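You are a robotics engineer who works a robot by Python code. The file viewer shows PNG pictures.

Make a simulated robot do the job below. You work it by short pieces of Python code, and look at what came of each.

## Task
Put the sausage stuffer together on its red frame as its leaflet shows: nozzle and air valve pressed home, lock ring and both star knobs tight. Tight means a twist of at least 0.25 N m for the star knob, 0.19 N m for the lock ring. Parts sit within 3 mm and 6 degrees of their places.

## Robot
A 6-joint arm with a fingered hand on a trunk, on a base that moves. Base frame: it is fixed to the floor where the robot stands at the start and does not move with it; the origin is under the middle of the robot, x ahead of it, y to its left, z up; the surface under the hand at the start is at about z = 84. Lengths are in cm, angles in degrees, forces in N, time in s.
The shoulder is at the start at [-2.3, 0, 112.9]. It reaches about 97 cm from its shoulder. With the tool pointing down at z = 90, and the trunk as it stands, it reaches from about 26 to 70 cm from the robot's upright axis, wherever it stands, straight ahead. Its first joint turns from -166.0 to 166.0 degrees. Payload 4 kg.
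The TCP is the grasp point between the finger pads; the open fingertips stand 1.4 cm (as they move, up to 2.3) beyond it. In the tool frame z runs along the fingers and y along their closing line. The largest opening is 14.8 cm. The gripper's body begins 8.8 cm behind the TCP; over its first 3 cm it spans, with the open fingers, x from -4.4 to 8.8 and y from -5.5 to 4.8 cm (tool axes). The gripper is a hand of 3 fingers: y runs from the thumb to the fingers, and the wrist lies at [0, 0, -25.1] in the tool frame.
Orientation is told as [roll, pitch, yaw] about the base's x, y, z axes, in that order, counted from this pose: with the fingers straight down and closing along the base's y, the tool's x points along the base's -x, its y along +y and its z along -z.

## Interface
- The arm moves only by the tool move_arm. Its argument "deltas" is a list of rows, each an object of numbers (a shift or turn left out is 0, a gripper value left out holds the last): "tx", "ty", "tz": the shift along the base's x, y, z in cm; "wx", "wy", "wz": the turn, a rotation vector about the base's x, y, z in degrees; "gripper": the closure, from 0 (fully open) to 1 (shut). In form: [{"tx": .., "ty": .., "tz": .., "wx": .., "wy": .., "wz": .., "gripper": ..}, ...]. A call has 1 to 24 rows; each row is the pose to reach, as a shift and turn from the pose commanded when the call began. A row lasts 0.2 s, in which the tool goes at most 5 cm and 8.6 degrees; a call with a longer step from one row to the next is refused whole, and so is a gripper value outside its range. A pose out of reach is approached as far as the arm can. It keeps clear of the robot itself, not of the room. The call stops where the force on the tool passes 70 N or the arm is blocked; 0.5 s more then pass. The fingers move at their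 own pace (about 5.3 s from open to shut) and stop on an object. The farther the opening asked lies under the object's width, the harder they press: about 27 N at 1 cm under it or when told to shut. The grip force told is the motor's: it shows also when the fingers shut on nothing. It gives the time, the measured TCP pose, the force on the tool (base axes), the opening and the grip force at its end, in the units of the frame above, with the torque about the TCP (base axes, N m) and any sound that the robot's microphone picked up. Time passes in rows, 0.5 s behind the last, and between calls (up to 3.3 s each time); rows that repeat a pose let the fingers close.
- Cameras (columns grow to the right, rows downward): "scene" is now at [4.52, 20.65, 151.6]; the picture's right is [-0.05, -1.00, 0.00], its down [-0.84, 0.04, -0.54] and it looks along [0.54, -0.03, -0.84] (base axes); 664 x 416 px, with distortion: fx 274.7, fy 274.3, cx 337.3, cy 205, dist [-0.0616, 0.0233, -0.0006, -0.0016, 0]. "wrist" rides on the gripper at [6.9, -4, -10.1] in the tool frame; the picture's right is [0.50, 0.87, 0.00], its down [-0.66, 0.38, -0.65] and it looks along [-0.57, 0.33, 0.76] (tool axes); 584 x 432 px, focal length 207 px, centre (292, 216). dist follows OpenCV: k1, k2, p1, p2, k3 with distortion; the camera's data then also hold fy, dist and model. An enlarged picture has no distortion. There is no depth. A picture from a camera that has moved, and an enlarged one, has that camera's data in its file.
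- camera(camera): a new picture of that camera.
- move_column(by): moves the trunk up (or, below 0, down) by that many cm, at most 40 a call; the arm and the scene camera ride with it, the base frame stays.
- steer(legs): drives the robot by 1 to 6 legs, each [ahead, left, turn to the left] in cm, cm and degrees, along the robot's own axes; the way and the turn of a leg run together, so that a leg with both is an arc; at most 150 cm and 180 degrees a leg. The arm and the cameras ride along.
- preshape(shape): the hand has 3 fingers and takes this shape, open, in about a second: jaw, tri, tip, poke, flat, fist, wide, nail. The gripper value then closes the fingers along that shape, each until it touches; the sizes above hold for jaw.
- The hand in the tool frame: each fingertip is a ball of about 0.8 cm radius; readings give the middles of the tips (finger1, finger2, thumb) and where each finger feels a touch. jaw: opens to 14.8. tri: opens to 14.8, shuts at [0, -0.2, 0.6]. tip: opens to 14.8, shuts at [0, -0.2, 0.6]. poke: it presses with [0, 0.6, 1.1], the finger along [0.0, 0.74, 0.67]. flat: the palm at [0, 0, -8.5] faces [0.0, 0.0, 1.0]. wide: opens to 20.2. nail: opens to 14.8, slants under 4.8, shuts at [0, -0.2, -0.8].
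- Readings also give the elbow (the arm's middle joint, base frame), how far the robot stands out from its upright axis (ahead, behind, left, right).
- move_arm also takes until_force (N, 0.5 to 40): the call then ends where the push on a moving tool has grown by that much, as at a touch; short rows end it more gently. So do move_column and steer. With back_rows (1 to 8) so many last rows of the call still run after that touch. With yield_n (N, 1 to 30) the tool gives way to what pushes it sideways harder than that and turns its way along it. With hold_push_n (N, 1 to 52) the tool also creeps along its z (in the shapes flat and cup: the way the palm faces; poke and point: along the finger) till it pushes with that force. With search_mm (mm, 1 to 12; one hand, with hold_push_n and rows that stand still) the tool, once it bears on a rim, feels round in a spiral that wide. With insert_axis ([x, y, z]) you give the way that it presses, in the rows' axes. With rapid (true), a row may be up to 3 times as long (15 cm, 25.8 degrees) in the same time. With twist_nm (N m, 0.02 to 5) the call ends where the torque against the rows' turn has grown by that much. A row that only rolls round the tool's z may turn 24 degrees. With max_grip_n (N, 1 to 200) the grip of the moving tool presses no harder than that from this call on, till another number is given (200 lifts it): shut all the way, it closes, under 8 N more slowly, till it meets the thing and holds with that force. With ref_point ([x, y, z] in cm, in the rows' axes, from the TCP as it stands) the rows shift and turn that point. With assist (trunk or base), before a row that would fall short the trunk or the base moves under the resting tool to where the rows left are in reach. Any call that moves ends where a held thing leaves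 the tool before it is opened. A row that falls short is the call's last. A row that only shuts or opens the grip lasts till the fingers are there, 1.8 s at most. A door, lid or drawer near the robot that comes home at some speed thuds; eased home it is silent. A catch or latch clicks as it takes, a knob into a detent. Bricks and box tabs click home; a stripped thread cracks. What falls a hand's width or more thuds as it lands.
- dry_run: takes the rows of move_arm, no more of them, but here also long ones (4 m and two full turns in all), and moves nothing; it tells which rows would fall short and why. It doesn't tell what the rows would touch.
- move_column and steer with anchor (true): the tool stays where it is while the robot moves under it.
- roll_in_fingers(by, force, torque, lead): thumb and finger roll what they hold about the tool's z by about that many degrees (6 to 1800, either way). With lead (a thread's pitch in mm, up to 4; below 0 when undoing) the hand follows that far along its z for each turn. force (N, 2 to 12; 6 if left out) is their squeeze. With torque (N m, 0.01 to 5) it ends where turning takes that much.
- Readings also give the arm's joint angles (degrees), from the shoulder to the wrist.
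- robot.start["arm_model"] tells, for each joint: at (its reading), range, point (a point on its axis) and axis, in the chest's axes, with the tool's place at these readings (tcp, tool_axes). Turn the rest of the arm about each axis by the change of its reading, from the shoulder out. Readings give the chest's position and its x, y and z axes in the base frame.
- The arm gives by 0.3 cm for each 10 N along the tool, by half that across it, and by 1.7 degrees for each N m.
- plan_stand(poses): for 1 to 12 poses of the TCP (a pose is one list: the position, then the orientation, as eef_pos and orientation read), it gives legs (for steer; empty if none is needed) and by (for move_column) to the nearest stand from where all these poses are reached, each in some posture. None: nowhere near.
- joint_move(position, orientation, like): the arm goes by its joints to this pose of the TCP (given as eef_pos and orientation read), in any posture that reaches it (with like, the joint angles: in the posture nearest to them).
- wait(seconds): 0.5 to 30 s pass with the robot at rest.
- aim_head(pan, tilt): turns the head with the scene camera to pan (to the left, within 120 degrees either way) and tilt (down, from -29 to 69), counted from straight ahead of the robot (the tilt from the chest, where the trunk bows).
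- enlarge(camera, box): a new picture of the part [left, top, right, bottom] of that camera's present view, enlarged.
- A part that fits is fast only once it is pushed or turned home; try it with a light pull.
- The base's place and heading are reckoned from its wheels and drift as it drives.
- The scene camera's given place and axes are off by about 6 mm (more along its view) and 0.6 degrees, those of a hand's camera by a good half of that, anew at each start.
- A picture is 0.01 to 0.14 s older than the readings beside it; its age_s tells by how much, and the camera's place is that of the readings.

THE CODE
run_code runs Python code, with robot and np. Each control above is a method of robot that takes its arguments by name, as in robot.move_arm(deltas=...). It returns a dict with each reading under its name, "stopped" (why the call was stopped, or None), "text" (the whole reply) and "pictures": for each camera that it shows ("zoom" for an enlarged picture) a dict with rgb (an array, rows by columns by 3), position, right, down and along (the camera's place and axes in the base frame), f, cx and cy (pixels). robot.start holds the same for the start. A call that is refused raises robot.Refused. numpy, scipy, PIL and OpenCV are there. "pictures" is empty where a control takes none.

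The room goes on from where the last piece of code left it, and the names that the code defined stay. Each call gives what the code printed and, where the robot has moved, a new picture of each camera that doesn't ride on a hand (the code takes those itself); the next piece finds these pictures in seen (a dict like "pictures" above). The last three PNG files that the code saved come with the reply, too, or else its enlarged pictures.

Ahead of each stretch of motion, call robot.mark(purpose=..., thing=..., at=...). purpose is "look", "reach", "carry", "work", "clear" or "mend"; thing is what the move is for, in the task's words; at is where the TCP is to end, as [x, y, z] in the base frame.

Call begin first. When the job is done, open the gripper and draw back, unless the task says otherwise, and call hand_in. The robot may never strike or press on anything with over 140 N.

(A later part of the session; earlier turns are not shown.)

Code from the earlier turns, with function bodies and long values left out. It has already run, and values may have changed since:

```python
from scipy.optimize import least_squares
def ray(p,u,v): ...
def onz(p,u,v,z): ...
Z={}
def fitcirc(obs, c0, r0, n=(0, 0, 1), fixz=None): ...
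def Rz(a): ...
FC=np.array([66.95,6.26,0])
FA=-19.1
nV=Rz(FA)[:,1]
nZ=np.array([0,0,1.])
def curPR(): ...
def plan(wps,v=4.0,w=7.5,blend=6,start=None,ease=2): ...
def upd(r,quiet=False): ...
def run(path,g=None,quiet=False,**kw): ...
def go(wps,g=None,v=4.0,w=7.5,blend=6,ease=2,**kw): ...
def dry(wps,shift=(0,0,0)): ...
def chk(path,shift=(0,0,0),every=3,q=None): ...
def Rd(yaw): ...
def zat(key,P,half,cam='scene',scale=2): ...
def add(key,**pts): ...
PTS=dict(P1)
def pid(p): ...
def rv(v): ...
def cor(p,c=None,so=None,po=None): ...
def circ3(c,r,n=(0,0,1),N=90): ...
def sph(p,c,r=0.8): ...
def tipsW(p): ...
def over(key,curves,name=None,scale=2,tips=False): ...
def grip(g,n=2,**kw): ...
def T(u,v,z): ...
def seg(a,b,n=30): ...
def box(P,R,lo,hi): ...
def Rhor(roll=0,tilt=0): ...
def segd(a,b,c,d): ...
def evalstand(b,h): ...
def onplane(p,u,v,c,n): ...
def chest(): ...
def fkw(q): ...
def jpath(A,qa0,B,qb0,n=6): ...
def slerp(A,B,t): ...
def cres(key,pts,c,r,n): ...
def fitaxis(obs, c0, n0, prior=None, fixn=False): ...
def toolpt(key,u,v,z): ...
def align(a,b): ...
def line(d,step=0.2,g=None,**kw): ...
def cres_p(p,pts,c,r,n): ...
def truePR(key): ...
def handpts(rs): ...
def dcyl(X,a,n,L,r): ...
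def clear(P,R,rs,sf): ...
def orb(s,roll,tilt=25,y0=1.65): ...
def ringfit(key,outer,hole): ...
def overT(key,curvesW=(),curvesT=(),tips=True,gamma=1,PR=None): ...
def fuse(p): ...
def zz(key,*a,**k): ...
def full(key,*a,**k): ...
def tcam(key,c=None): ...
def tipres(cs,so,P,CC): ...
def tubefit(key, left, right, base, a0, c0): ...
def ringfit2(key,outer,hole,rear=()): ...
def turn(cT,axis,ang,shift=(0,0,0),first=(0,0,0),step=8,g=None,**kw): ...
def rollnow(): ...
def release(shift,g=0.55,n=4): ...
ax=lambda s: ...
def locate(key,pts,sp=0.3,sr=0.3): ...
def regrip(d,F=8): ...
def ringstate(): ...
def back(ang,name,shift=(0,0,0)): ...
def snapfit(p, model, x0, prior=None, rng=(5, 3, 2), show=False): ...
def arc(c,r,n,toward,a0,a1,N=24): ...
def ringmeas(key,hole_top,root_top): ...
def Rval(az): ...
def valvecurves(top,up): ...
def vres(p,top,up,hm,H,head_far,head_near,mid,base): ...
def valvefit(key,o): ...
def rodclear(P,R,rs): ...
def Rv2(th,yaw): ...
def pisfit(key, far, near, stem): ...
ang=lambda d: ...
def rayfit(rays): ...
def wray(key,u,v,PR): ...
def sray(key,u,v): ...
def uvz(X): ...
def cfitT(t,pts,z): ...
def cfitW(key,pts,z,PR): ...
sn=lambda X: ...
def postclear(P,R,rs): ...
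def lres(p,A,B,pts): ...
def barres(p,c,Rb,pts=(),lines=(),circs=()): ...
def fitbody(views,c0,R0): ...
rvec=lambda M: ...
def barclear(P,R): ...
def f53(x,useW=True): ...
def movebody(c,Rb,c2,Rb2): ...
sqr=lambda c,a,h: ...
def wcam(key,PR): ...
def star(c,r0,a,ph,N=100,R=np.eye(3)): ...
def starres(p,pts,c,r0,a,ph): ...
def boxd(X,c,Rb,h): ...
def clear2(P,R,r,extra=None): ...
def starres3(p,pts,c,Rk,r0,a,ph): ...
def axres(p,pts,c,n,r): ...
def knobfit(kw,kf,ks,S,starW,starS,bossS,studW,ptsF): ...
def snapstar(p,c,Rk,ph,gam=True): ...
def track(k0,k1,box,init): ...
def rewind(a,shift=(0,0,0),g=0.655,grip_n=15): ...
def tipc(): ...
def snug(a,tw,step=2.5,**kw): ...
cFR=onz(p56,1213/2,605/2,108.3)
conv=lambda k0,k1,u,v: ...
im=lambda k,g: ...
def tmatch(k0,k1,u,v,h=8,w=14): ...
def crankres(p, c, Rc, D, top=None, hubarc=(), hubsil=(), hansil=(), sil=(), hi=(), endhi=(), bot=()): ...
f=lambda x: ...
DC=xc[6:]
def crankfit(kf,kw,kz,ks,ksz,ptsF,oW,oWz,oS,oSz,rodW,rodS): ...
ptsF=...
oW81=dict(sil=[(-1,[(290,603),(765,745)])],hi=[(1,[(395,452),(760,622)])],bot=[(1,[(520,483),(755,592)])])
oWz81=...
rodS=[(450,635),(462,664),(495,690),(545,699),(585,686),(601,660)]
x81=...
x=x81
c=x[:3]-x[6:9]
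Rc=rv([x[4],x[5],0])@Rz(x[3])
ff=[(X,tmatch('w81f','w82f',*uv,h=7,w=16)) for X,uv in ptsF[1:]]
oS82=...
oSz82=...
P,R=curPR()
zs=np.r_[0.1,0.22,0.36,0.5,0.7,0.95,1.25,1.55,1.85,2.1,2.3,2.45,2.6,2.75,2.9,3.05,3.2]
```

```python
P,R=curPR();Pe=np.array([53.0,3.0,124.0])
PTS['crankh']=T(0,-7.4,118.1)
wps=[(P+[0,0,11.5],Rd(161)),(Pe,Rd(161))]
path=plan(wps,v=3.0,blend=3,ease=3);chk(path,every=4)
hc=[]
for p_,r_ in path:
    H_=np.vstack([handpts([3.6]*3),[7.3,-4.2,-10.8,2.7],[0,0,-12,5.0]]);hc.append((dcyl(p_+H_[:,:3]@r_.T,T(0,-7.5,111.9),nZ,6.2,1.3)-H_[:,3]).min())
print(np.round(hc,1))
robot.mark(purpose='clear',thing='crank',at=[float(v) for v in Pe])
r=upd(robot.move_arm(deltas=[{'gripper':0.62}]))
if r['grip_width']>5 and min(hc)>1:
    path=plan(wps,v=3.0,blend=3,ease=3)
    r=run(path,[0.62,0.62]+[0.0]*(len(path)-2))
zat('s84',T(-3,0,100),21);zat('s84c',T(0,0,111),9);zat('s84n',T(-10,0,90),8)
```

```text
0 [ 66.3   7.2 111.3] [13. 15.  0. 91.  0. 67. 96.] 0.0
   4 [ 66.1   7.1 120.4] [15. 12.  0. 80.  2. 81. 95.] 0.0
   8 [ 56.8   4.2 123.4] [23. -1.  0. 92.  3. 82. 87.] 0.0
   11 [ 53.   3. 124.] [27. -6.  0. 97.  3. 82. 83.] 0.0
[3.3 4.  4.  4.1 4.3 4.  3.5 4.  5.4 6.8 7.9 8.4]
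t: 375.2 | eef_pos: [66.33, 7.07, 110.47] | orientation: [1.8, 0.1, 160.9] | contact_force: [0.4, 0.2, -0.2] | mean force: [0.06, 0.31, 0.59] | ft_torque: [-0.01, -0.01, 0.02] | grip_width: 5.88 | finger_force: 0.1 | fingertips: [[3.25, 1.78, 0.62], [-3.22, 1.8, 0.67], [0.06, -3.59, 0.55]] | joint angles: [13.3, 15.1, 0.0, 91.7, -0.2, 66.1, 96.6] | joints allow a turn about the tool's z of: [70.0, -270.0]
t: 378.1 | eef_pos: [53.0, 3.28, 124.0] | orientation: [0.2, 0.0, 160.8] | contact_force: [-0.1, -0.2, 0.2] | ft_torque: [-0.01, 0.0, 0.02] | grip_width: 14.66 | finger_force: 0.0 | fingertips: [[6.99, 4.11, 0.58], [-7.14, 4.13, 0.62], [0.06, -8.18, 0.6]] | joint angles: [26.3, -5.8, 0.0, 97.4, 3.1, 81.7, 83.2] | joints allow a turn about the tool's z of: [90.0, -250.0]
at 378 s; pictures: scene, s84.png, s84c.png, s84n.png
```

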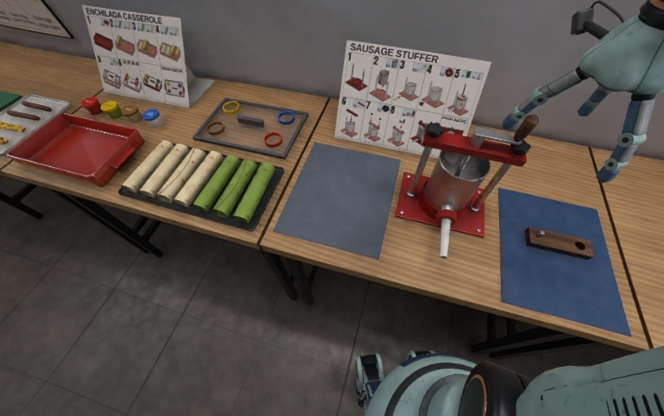

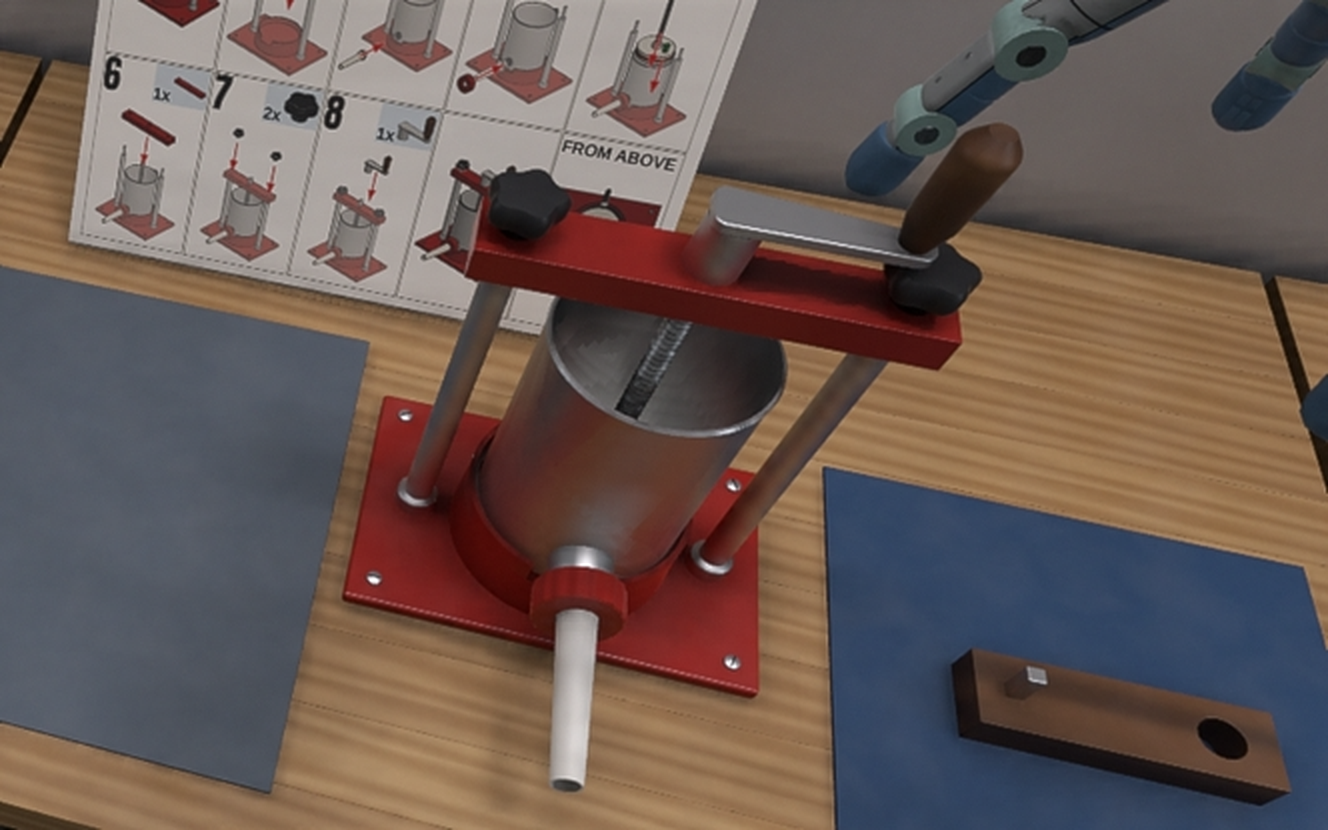

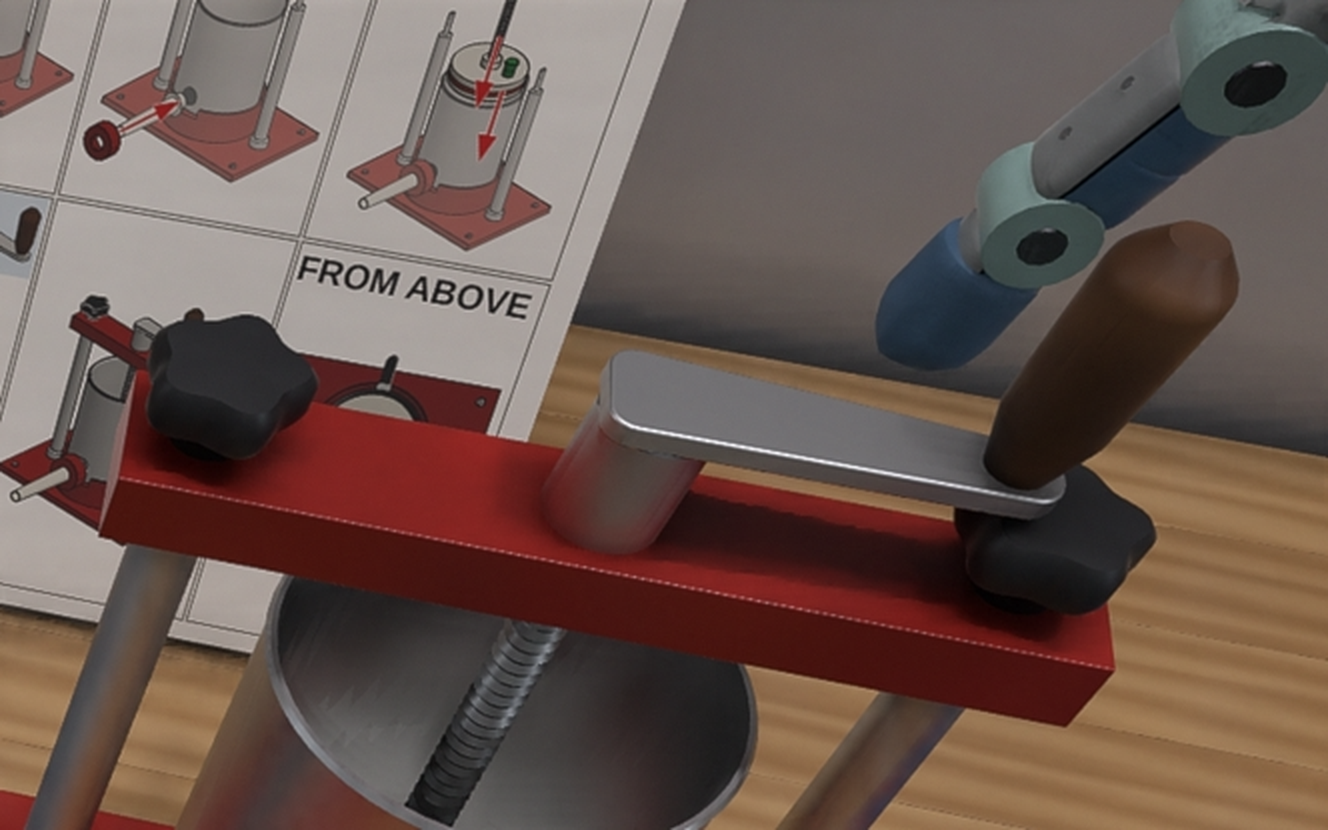

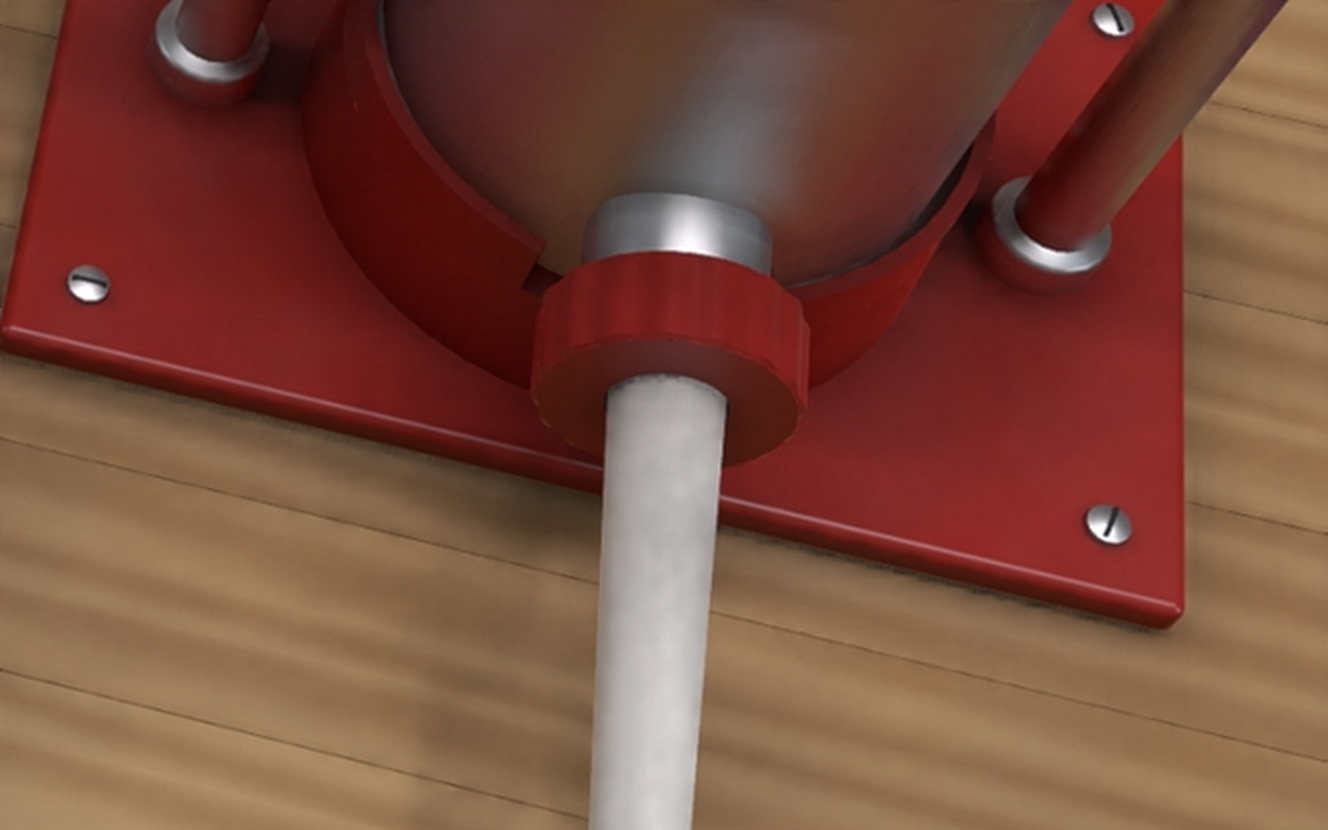

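```python
ps=cor(Z['s84c'])
oS=dict(top=(1202,240),hubarc=[(541,502),(552,528),(585,548),(625,554),(650,544)],hubsil=[(556,462),(592,412),(665,528),(700,468)],hansil=[(1100,262),(1010,388),(1225,318),(1125,430)],sil=[(1,[(650,353),(980,435)])],hi=[(-1,[(645,429),(1030,502)])],bot=[(-1,[(720,464),(1020,518)])])
s=least_squares(lambda x:np.r_[crankres(ps,x[:3],rv([x[4],x[5],0])@Rz(x[3]),DC,**oS),(x[2]-108.35)/.05],np.r_[FC[:2],108.35,252,0,0]);x=s.x;print('crank',uvz(x[:3]),x[3]-(270+FA),x[4:],np.round(s.fun,1))
Rc=rv([x[4],x[5],0])@Rz(x[3]);print('arm over hub',uvz(x[:3]+Rc@[0,0,3.6]),'middle',uvz(x[:3]+Rc@[3,0,3.5]),'handle top',uvz(x[:3]+Rc@[DC[6],0,DC[7]]))
p=cor(Z['s84']);print('nozzle tip',uvz(onz(p,568/2,785/2,90.3)))
print('rim',uvz(fitcirc([('s84',[(551,330),(565,375),(620,420),(700,436),(760,417),(788,365)])],[66.5,7.1,102.7],6,fixz=102.75)[0][:3]))
full('w84f','wrist')
```

```text
crank [ -0.13  -0.02 108.35] -0.4587753345012686 [ 2.36  -0.238] [-0.2  0.4 -0.3  0.6 -0.1 -0.2 -0.4  1.2 -1.3  0.8 -1.   0.5 -1.9  0.3 -1.5  0.1 -0.3 -0.   0.9  0.3 -0.5  0.1]
arm over hub [ -0.09  -0.16 111.95] middle [ -0.12  -3.16 111.73] handle top [ -0.1   -7.82 117.85]
nozzle tip [-20.19  -0.48  90.3 ]
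rim [ -0.27  -0.09 102.75]
at 378 s; pictures: w84f.png
```

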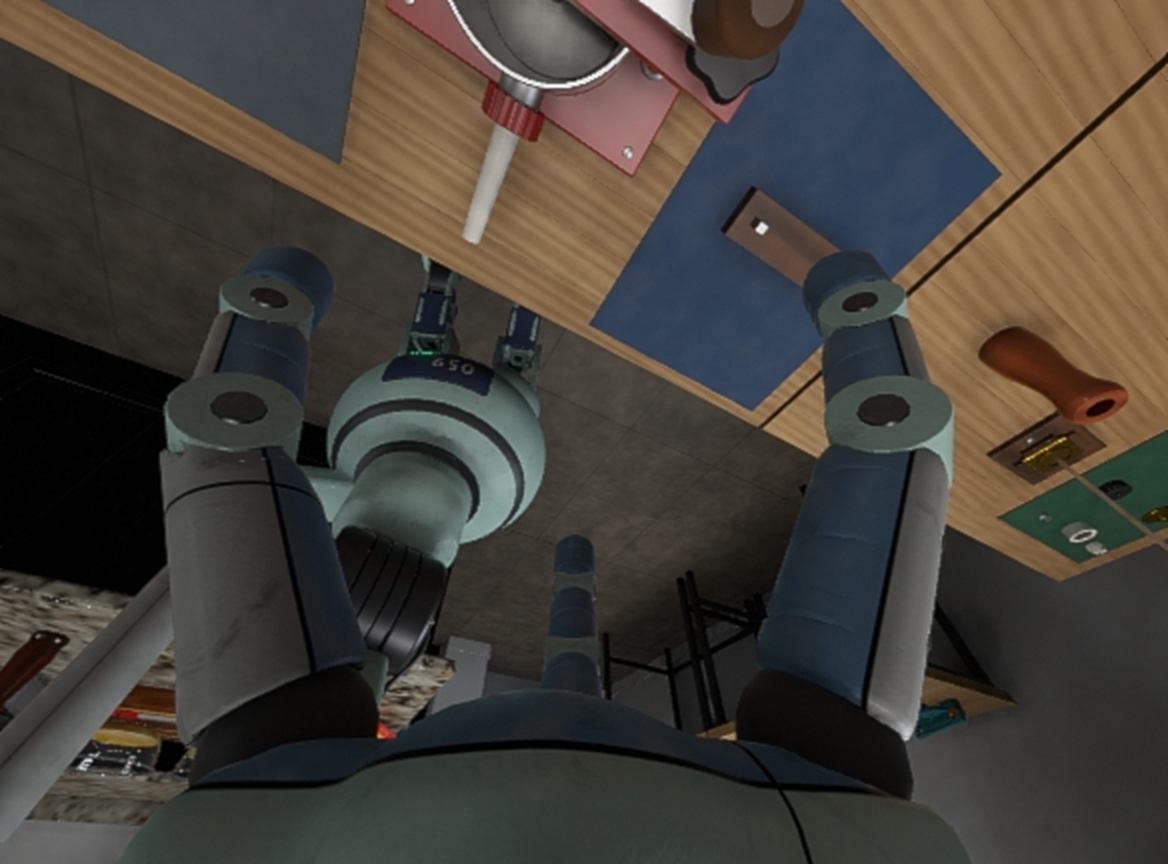

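```python
zz('w84n',[180,0,355,130],'wrist');zat('s84t',T(-13,0,89),9.5);zat('s84r',T(0,0,102.5),7)
```

```text
at 378 s; pictures: w84n.png, s84t.png, s84r.png
```

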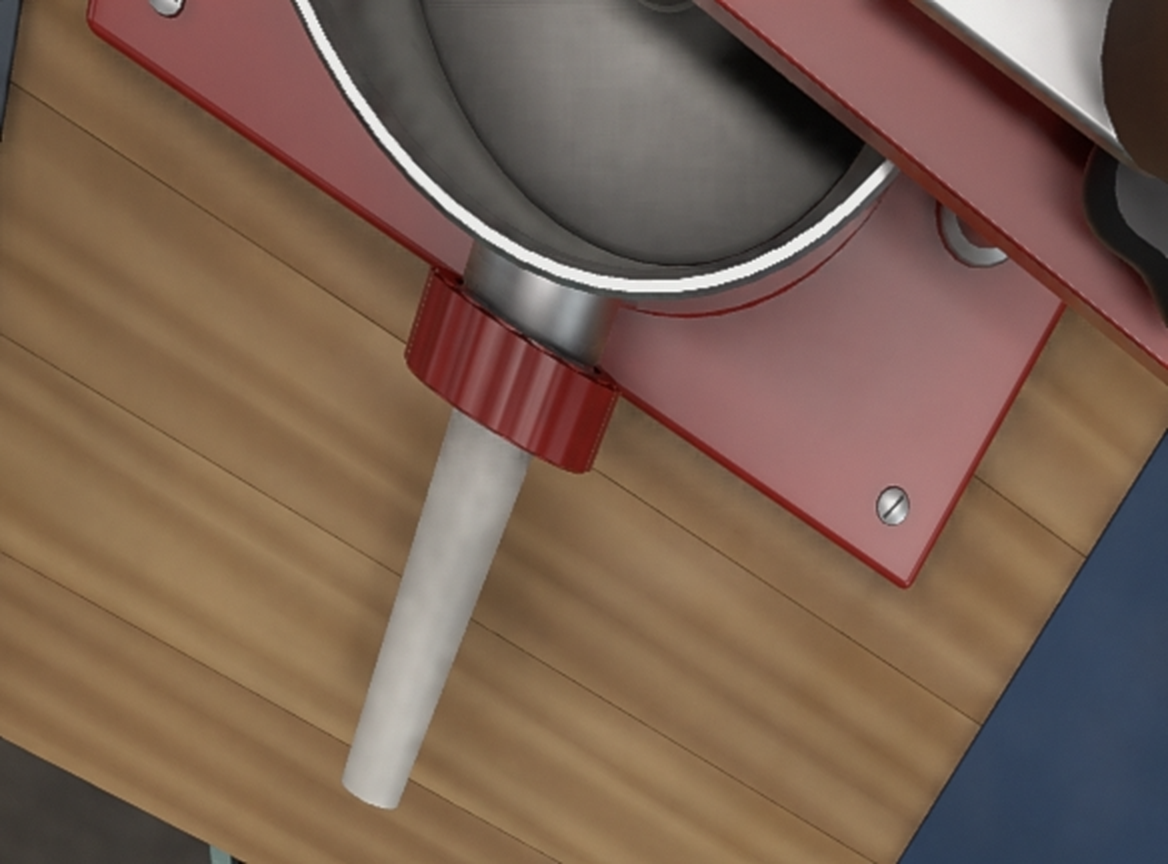

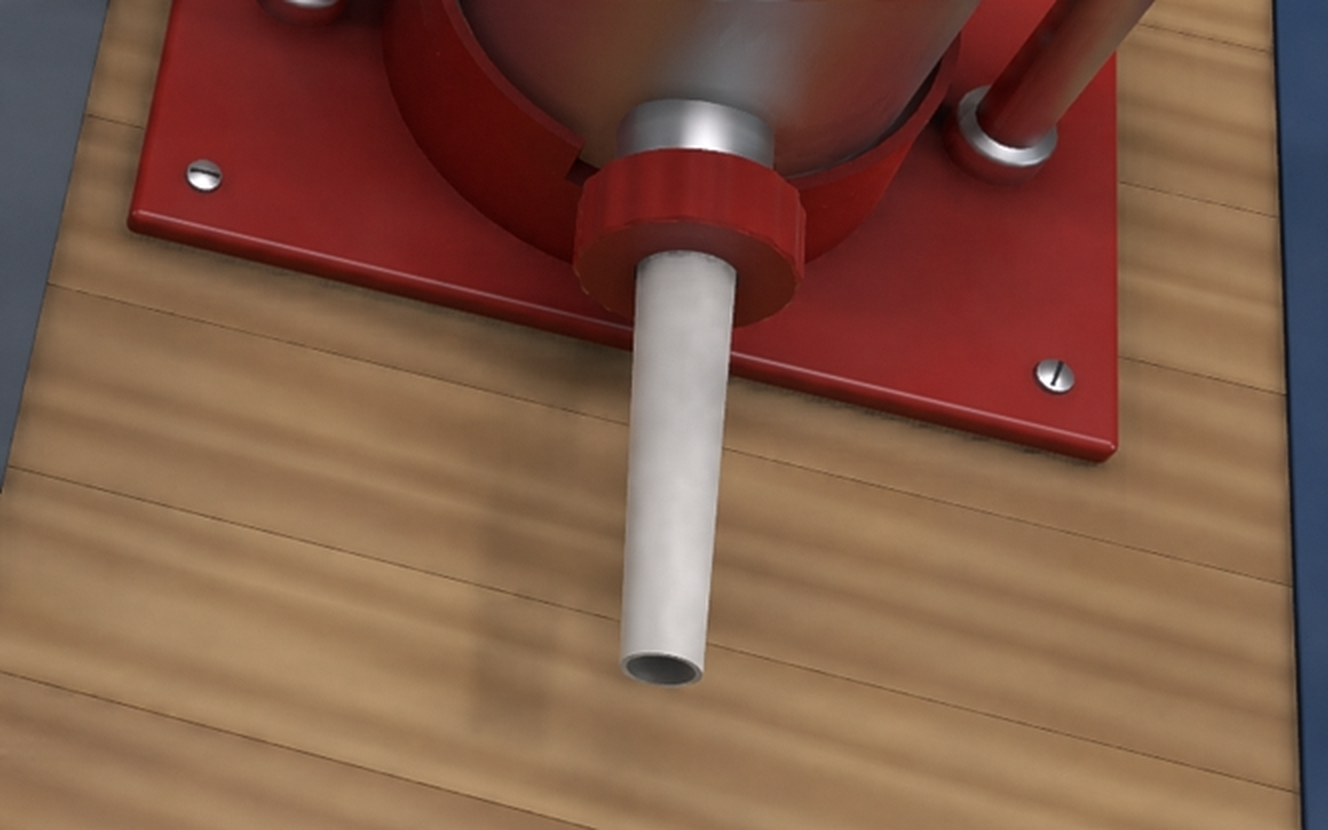

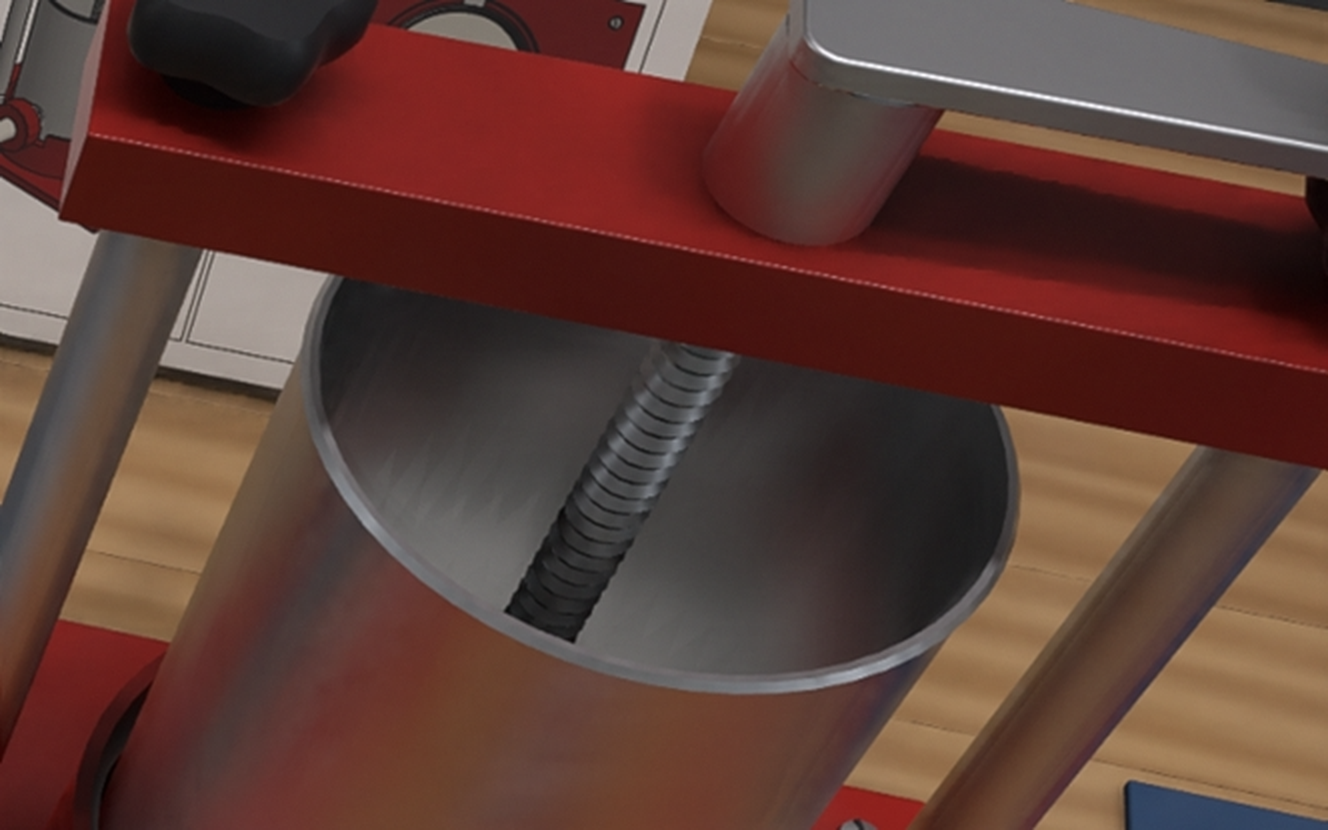

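```python
PTS['barFRc']=cFR
PR84=locate('w84f',[('w84n','screwFR',(892,506)),('w84f','matR_FL',(589,324)),('w84f','matR_BR',(1002,174)),('w84f','matL_FR',(341,164)),('w84f','barFRc',(728,123))])
pw=wcam('w84n',PR84);ps=cor(Z['s84t'])
print('screws',uvz(onz(ps,204/2,175/2,84.98)),uvz(onz(ps,1055/2,376/2,84.98)),uvz(onz(pw,892/2,506/2,84.98)),'plate corners',uvz(onz(pw,85/2,25/2,84.6)),uvz(onz(pw,908/2,591/2,84.6)))
X,e=rayfit([ray(pw,370/2,793/2),ray(ps,662/2,669/2)]);print('tip',uvz(X),e)
def f(x):
    c=T(-10.5,x[0],x[1]);n=X-c;n/=np.linalg.norm(n)
    return np.r_[axres(pw,[(407,345),(428,280),(594,462),(617,395)],c,n,x[2]),axres(ps,[(574,250),(580,195),(805,215),(805,262)],c,n,x[2]),axres(pw,[(452,412),(528,458)],c,n,x[3]),axres(ps,[(636,275),(736,280)],c,n,x[3])]
s=least_squares(f,[0,90.3,2.5,1.1]);print('ring v,z,r',s.x,np.round(s.fun,2))
pr=cor(Z['s84r'])
s=least_squares(lambda x:np.r_[cres_p(pw,[(303,5),(350,92),(420,180),(520,256),(640,287),(760,263),(880,176)],x[:3],x[3],nZ),cres_p(pr,[(322,310),(316,380),(350,495),(440,584),(570,653),(720,684),(860,671),(960,610),(1012,490)],x[:3],x[3],nZ)],np.r_[FC[:2],102.75,5.9]);print('rim',uvz(s.x[:3]),s.x[3],np.round(s.fun,1))
```

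```text
locate [ 0.336  0.058  0.034 -0.029 -0.     0.031] [ 0.5  0.2 -0.1 -0.2 -0.2 -0.1 -0.7  0.2 -0.4 -0.4]
screws [-6.83 10.8  84.98] [ -6.84 -10.8   84.98] [ -6.81 -10.79  84.98] plate corners [-8.43 12.48 84.6 ] [ -8.43 -12.49  84.6 ]
tip [-20.23  -0.42  90.33] [0.004, 0.004]
ring v,z,r [-0.223 90.293  2.529  1.071] [-0.01 -0.05  0.03 -0.03  0.03 -0.    0.01  0.04 -0.   -0.07  0.05  0.02]
rim [ -0.13  -0.04 102.72] 5.921196491427328 [-0.   0.3  0.2  0.4 -0.7 -1.   0.6  0.5 -1.9  1.6  0.1 -0.3 -0.4  1.  -0.5  0.5]
at 378 s; pictures: none, as the robot has not moved
```

```python
print('tip before the piston went in',uvz(onz(cor(Z['z0']),1147/2,732/2,90.33)))
RN=Rd(180+FA);PN=T(-18.3,-11.0,90.9)+[-0.3,-0.05,0]
wps=[(PN+[0,0,14]-0.5*nV,RN),(PN,RN)]
path=plan(wps,v=3.5,blend=4,ease=2);chk(path,every=3);dry(wps)
print(np.array([clear2(*x,8.2) for x in path]).T)
H_=handpts([8.2]*3);print([round(float((dcyl(p_+H_[:,:3]@r_.T,T(-9,-.25,90.3),(X-T(-9,-.25,90.3))/11.23,11.3,0.9)-H_[:,3]).min()),1) for p_,r_ in path])
```

```text
tip before the piston went in [-20.24  -0.43  90.33]
   0 [ 52.5   3.2 122.7] [ 27.  -6.   0. 100.   3.  80.  83.] 0.0
   3 [ 49.    2.6 114. ] [ 29.  -8.   0. 117.   4.  65.  79.] 0.0
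   6 [ 45.6   2.1 104.4] [ 32.  -4.   0. 131.   5.  47.  73.] 0.0
   9 [45.4  2.4 94.3] [ 31.   8.   0. 137.   8.  28.  71.] 0.0
   11 [45.4  2.5 90.9] [ 30.  14.   0. 138.  10.  22.  70.] 0.0
every row is in reach
fingertips at the last pose, as now bent (base frame): [[50.8, -3.7, 90.3], [37.4, 0.7, 90.3], [48.0, 10.2, 90.3]]
[[18.  17.3 17.  17.4 18.  17.4 16.9 16.5 16.3 16.2 16.1 16.1]
 [12.5 10.7  9.1  8.5  9.1 10.2  8.9  8.   7.8  7.9  7.9  7.9]
 [15.3 14.3 13.8 14.1 12.4 11.3 10.6 10.1 10.   9.9  9.9  9.8]
 [19.4 17.3 15.1 13.2 12.  11.6 11.6  8.9  6.5  4.9  4.5  4.4]
 [26.2 24.  21.4 19.1 17.1 15.5 14.1 12.8 12.  10.9  9.5  8.9]
 [13.4 11.3  9.1  7.7  7.5  8.5  8.7  7.2  6.6  6.6  7.2  7.6]]
[30.1, 27.6, 24.5, 21.4, 18.3, 15.3, 12.1, 8.8, 5.6, 2.6, 1.1, 0.8]
at 378 s; pictures: scene
```

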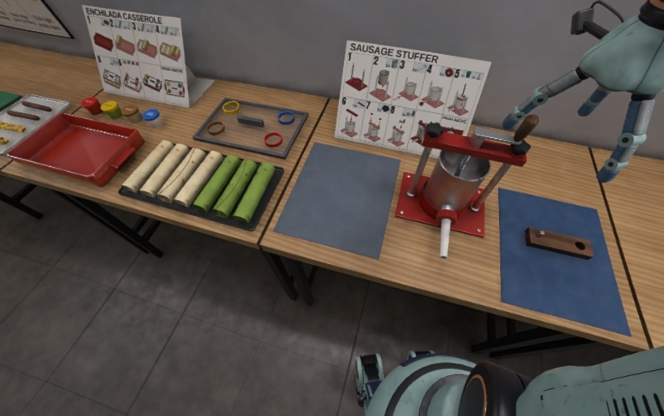

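```python
robot.mark(purpose='mend',thing='nozzle',at=[float(v) for v in PN+1.1*nV])
r=run(path)
zat('s85t',T(-13,0,89),9.5);full('w85f','wrist');zz('w85',[40,60,220,195],'wrist')
```

```text
t: 380.8 | eef_pos: [45.49, 2.41, 90.85] | orientation: [-0.1, 0.0, 161.9] | contact_force: [-0.3, -0.2, -1.1] | ft_torque: [-0.01, 0.0, -0.04] | grip_width: 14.66 | finger_force: 0.2 | fingertips: [[6.99, 4.11, 0.58], [-7.14, 4.13, 0.62], [0.06, -8.18, 0.6]] | joint angles: [30.2, 13.9, 0.0, 138.1, 10.2, 22.0, 69.3] | joints allow a turn about the tool's z of: [100.0, -240.0]
at 381 s; pictures: scene, s85t.png, w85f.png, w85.png
```

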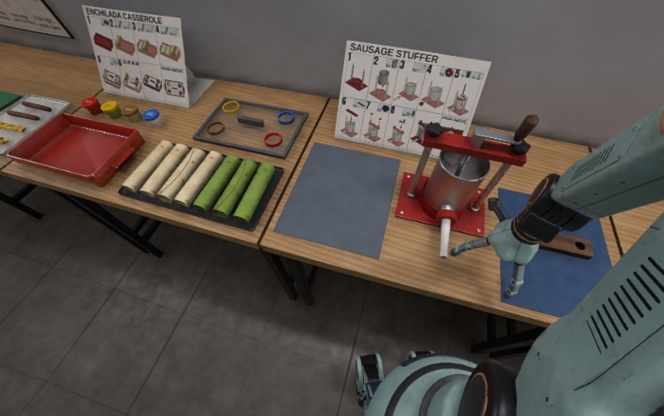

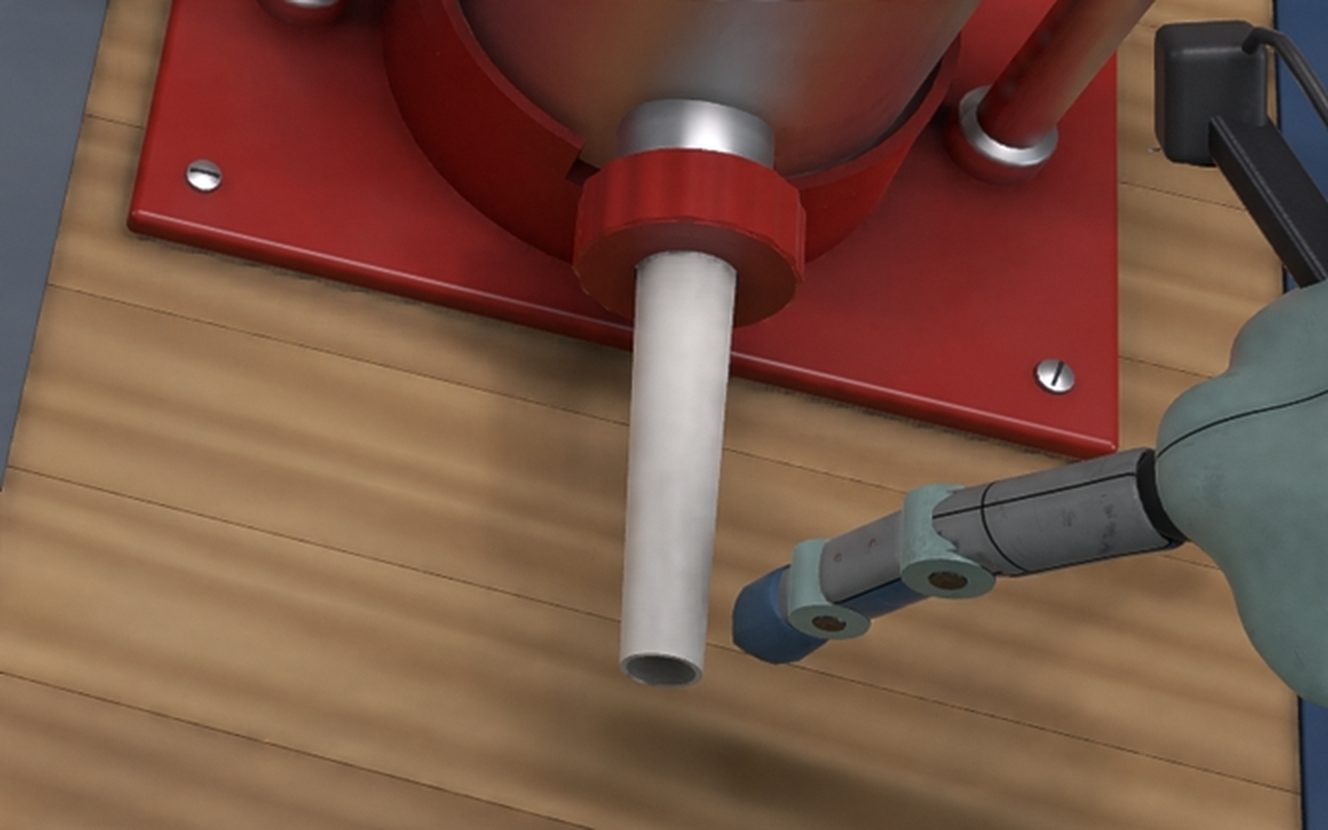

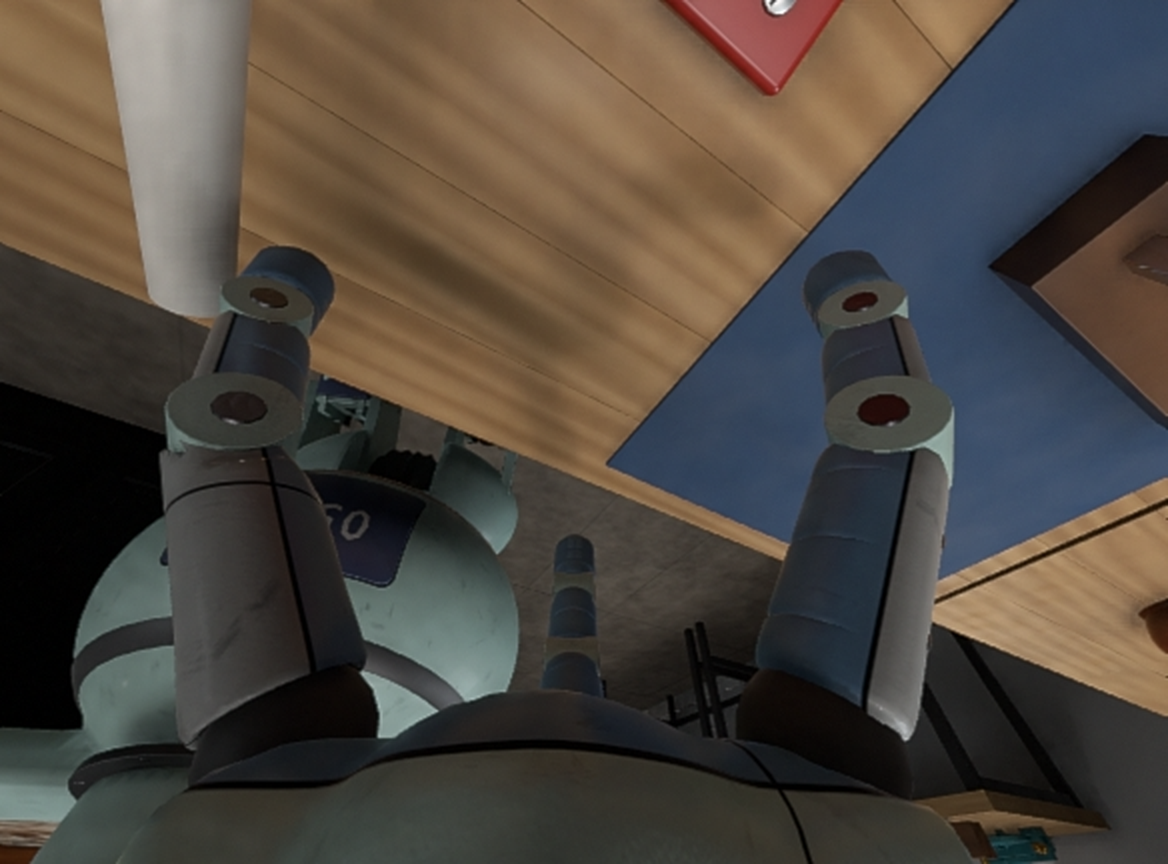

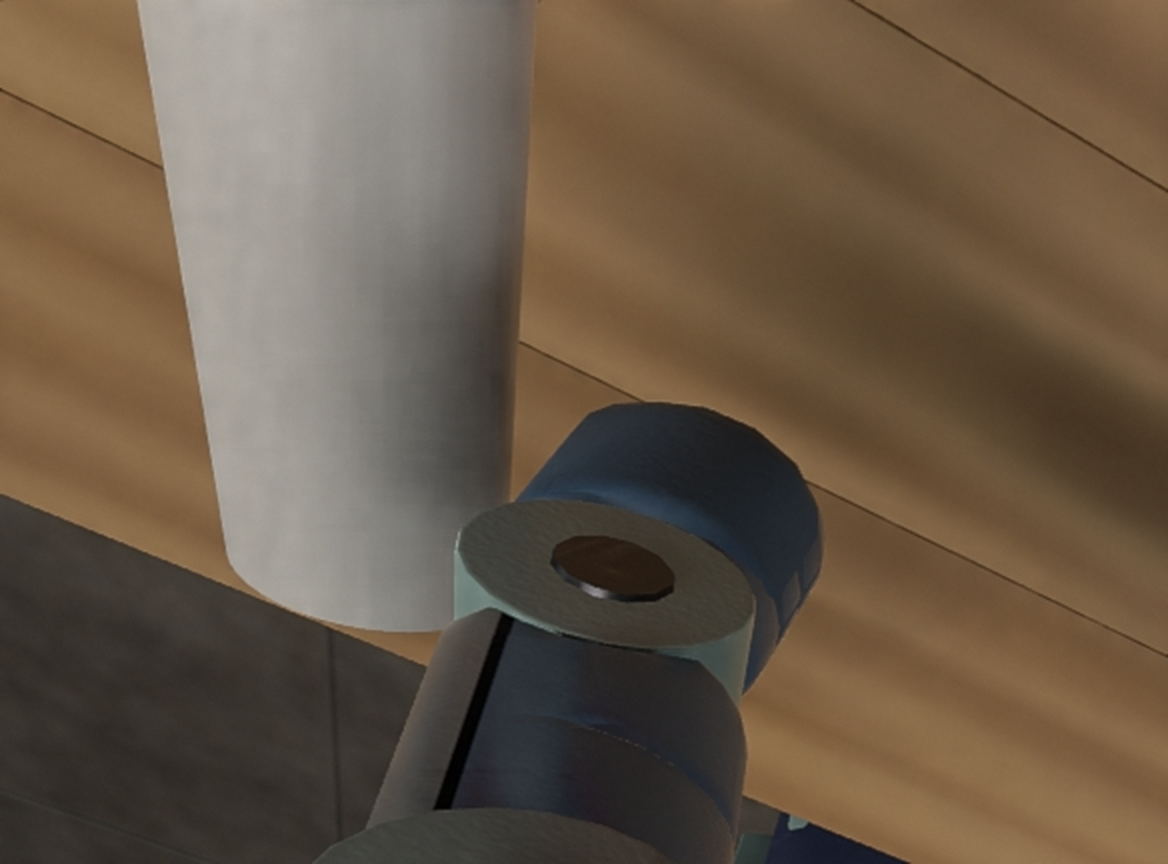

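```python
def tipnow(k):
    zat(k,T(-13,0,89),9.5);u,v=tmatch('s85t',k,650,669,h=16,w=25);X_=onz(cor(Z[k]),(u+12)/2,v/2,90.33);print('tip',uvz(X_));return (X_-FC)@nV
r=line(0.92*nV,step=0.14,until_force=6.0)
vt=tipnow('s86t')
```

```text
t: 382.5 | eef_pos: [45.69, 3.24, 90.89] | orientation: [-0.1, 0.1, 161.9] | contact_force: [0.0, -0.9, 0.7] | ft_torque: [0.01, 0.0, -0.01] | grip_width: 14.65 | finger_force: 0.1 | fingertips: [[6.99, 4.11, 0.58], [-7.14, 4.13, 0.62], [0.06, -8.18, 0.6]] | touch: [-, -, [0.02, -8.94, 0.52]] | joint angles: [28.7, 13.6, 0.0, 138.5, 9.9, 21.6, 71.0] | joints allow a turn about the tool's z of: [100.0, -240.0]
tip [-20.22  -0.4   90.33]
at 383 s; pictures: scene, s86t.png
```

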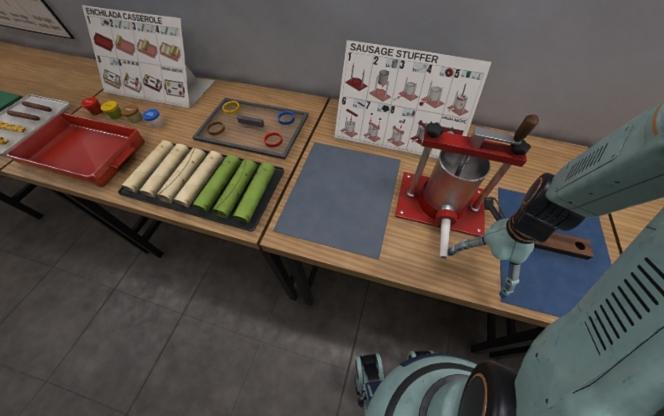

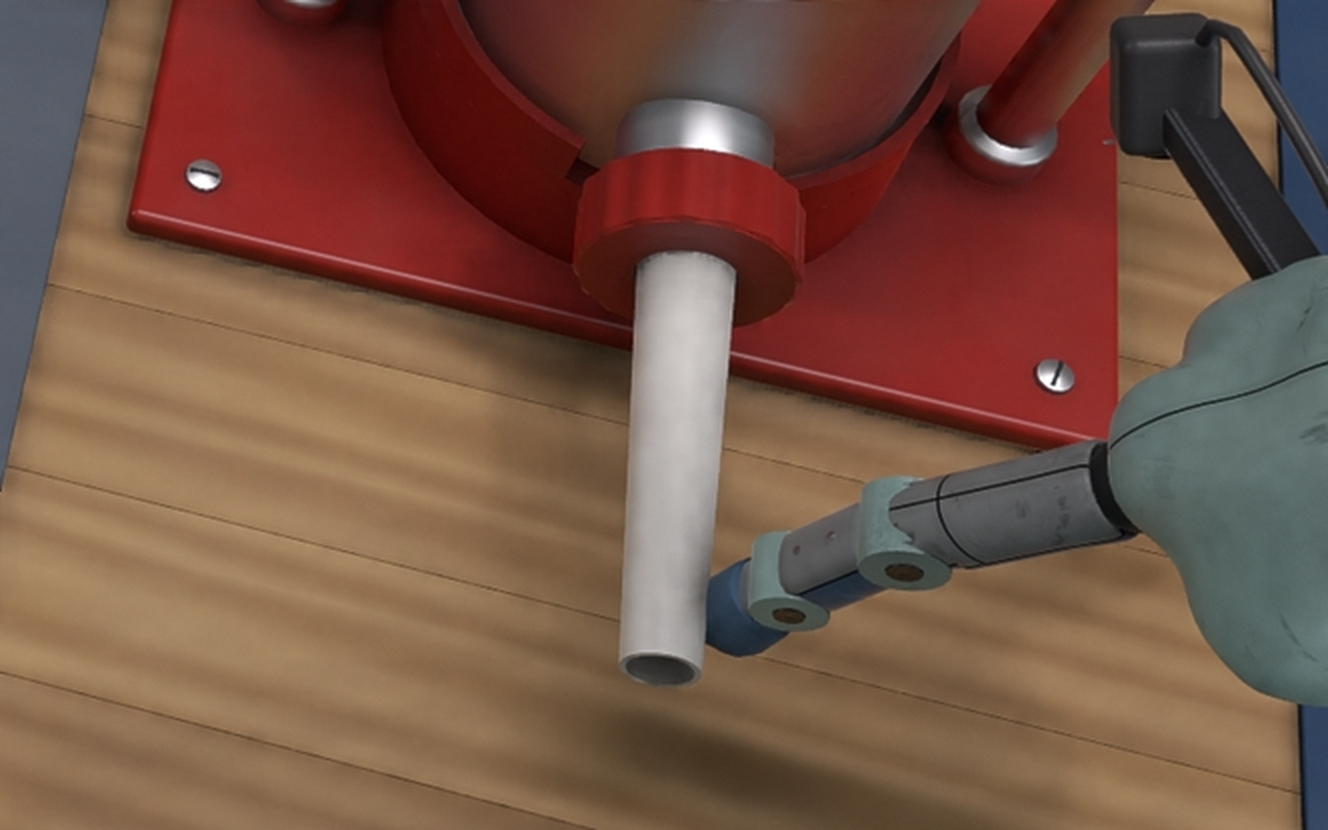

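```python
r=line(0.4*nV,step=0.1,until_force=6.0)
vt=tipnow('s87t')
```

```text
t: 383.7 | eef_pos: [45.89, 3.62, 90.83] | orientation: [-0.1, 0.0, 162.0] | contact_force: [-0.1, -0.7, 0.7] | ft_torque: [0.04, -0.02, 0.06] | grip_width: 14.72 | finger_force: 0.0 | fingertips: [[6.99, 4.11, 0.58], [-7.14, 4.13, 0.62], [0.0, -8.1, 0.72]] | touch: [-, -, [0.03, -8.87, 0.56]] | joint angles: [28.2, 13.5, 0.0, 138.6, 9.8, 21.7, 71.6] | joints allow a turn about the tool's z of: [100.0, -240.0]
tip [-20.22  -0.16  90.33]
at 384 s; pictures: scene, s87t.png
```

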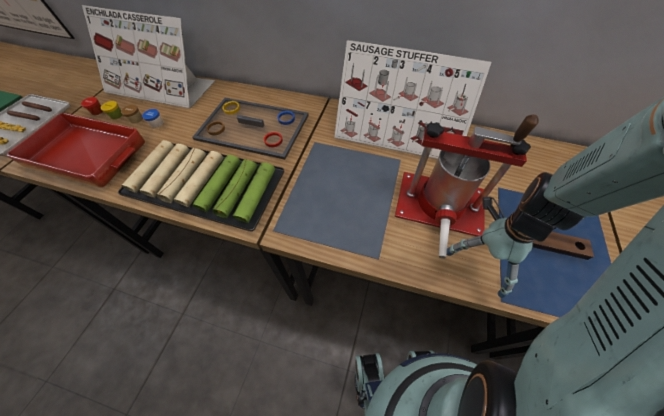

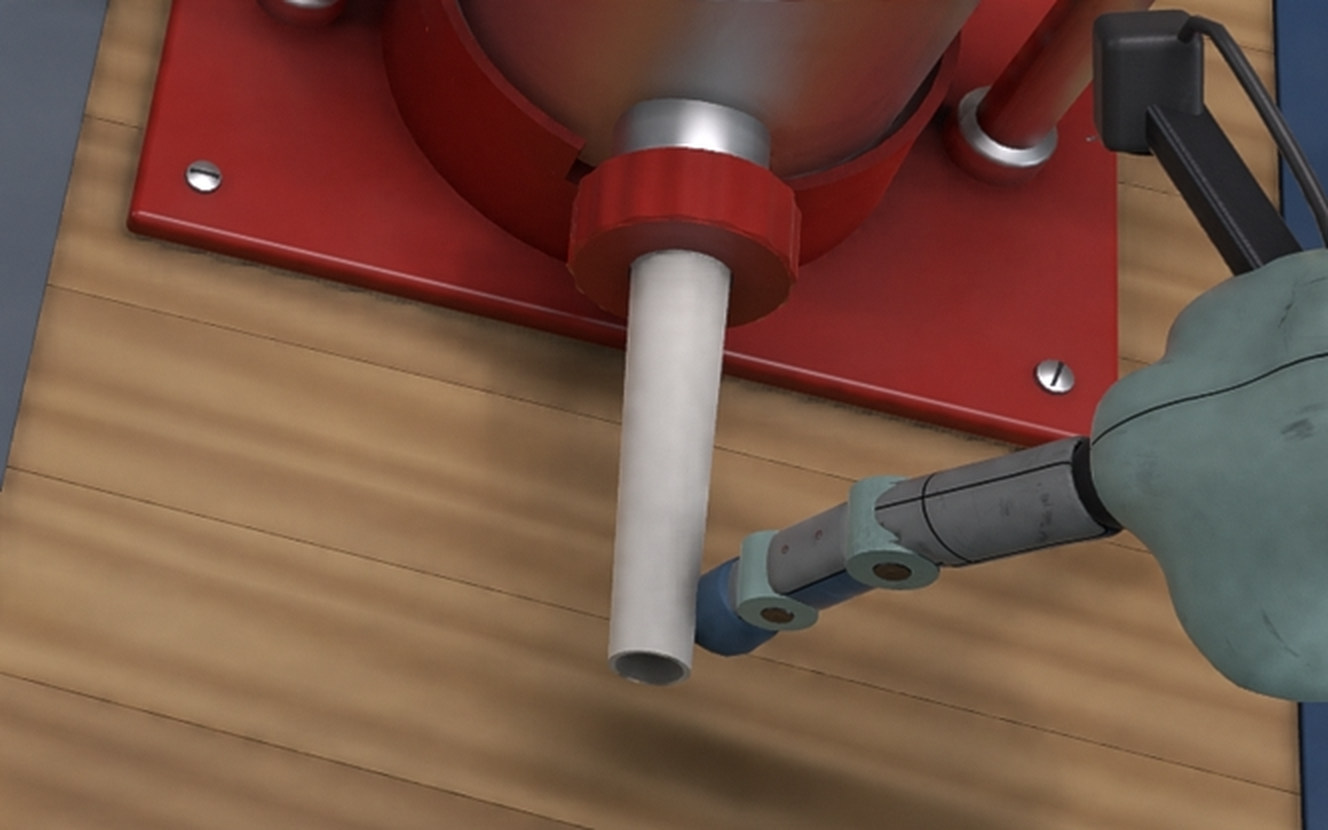

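```python
P,R=curPR();Pe=np.array([45.0,2.0,116.0])
robot.mark(purpose='clear',thing='nozzle',at=[float(v) for v in Pe])
r=go([(P-1.5*nV+[0,0,.3],R),(Pe,R)],v=3.2,blend=1,ease=3)
vt=tipnow('s88t');zat('s88c',T(0,0,111),9);zat('s88',T(-3,0,100),21)
print('crank handle shift px',np.array(tmatch('s84c','s88c',1202,240,h=14))-[1202,240],'hub',np.array(tmatch('s84c','s88c',625,420,h=14))-[625,420])
```

```text
t: 386.3 | eef_pos: [45.03, 2.24, 116.01] | orientation: [-0.1, 0.1, 161.9] | contact_force: [-0.3, -0.1, -0.3] | ft_torque: [0.0, 0.02, -0.04] | grip_width: 14.71 | finger_force: 0.0 | fingertips: [[7.15, 4.1, 0.61], [-7.14, 4.13, 0.62], [0.02, -8.23, 0.57]] | joint angles: [34.4, -13.5, 0.0, 119.2, 4.6, 68.1, 72.9] | joints allow a turn about the tool's z of: [100.0, -240.0]
tip [-20.21  -0.19  90.33]
crank handle shift px [-1.5  3. ] hub [-1.   0.5]
at 386 s; pictures: scene, s88t.png, s88c.png, s88.png
```

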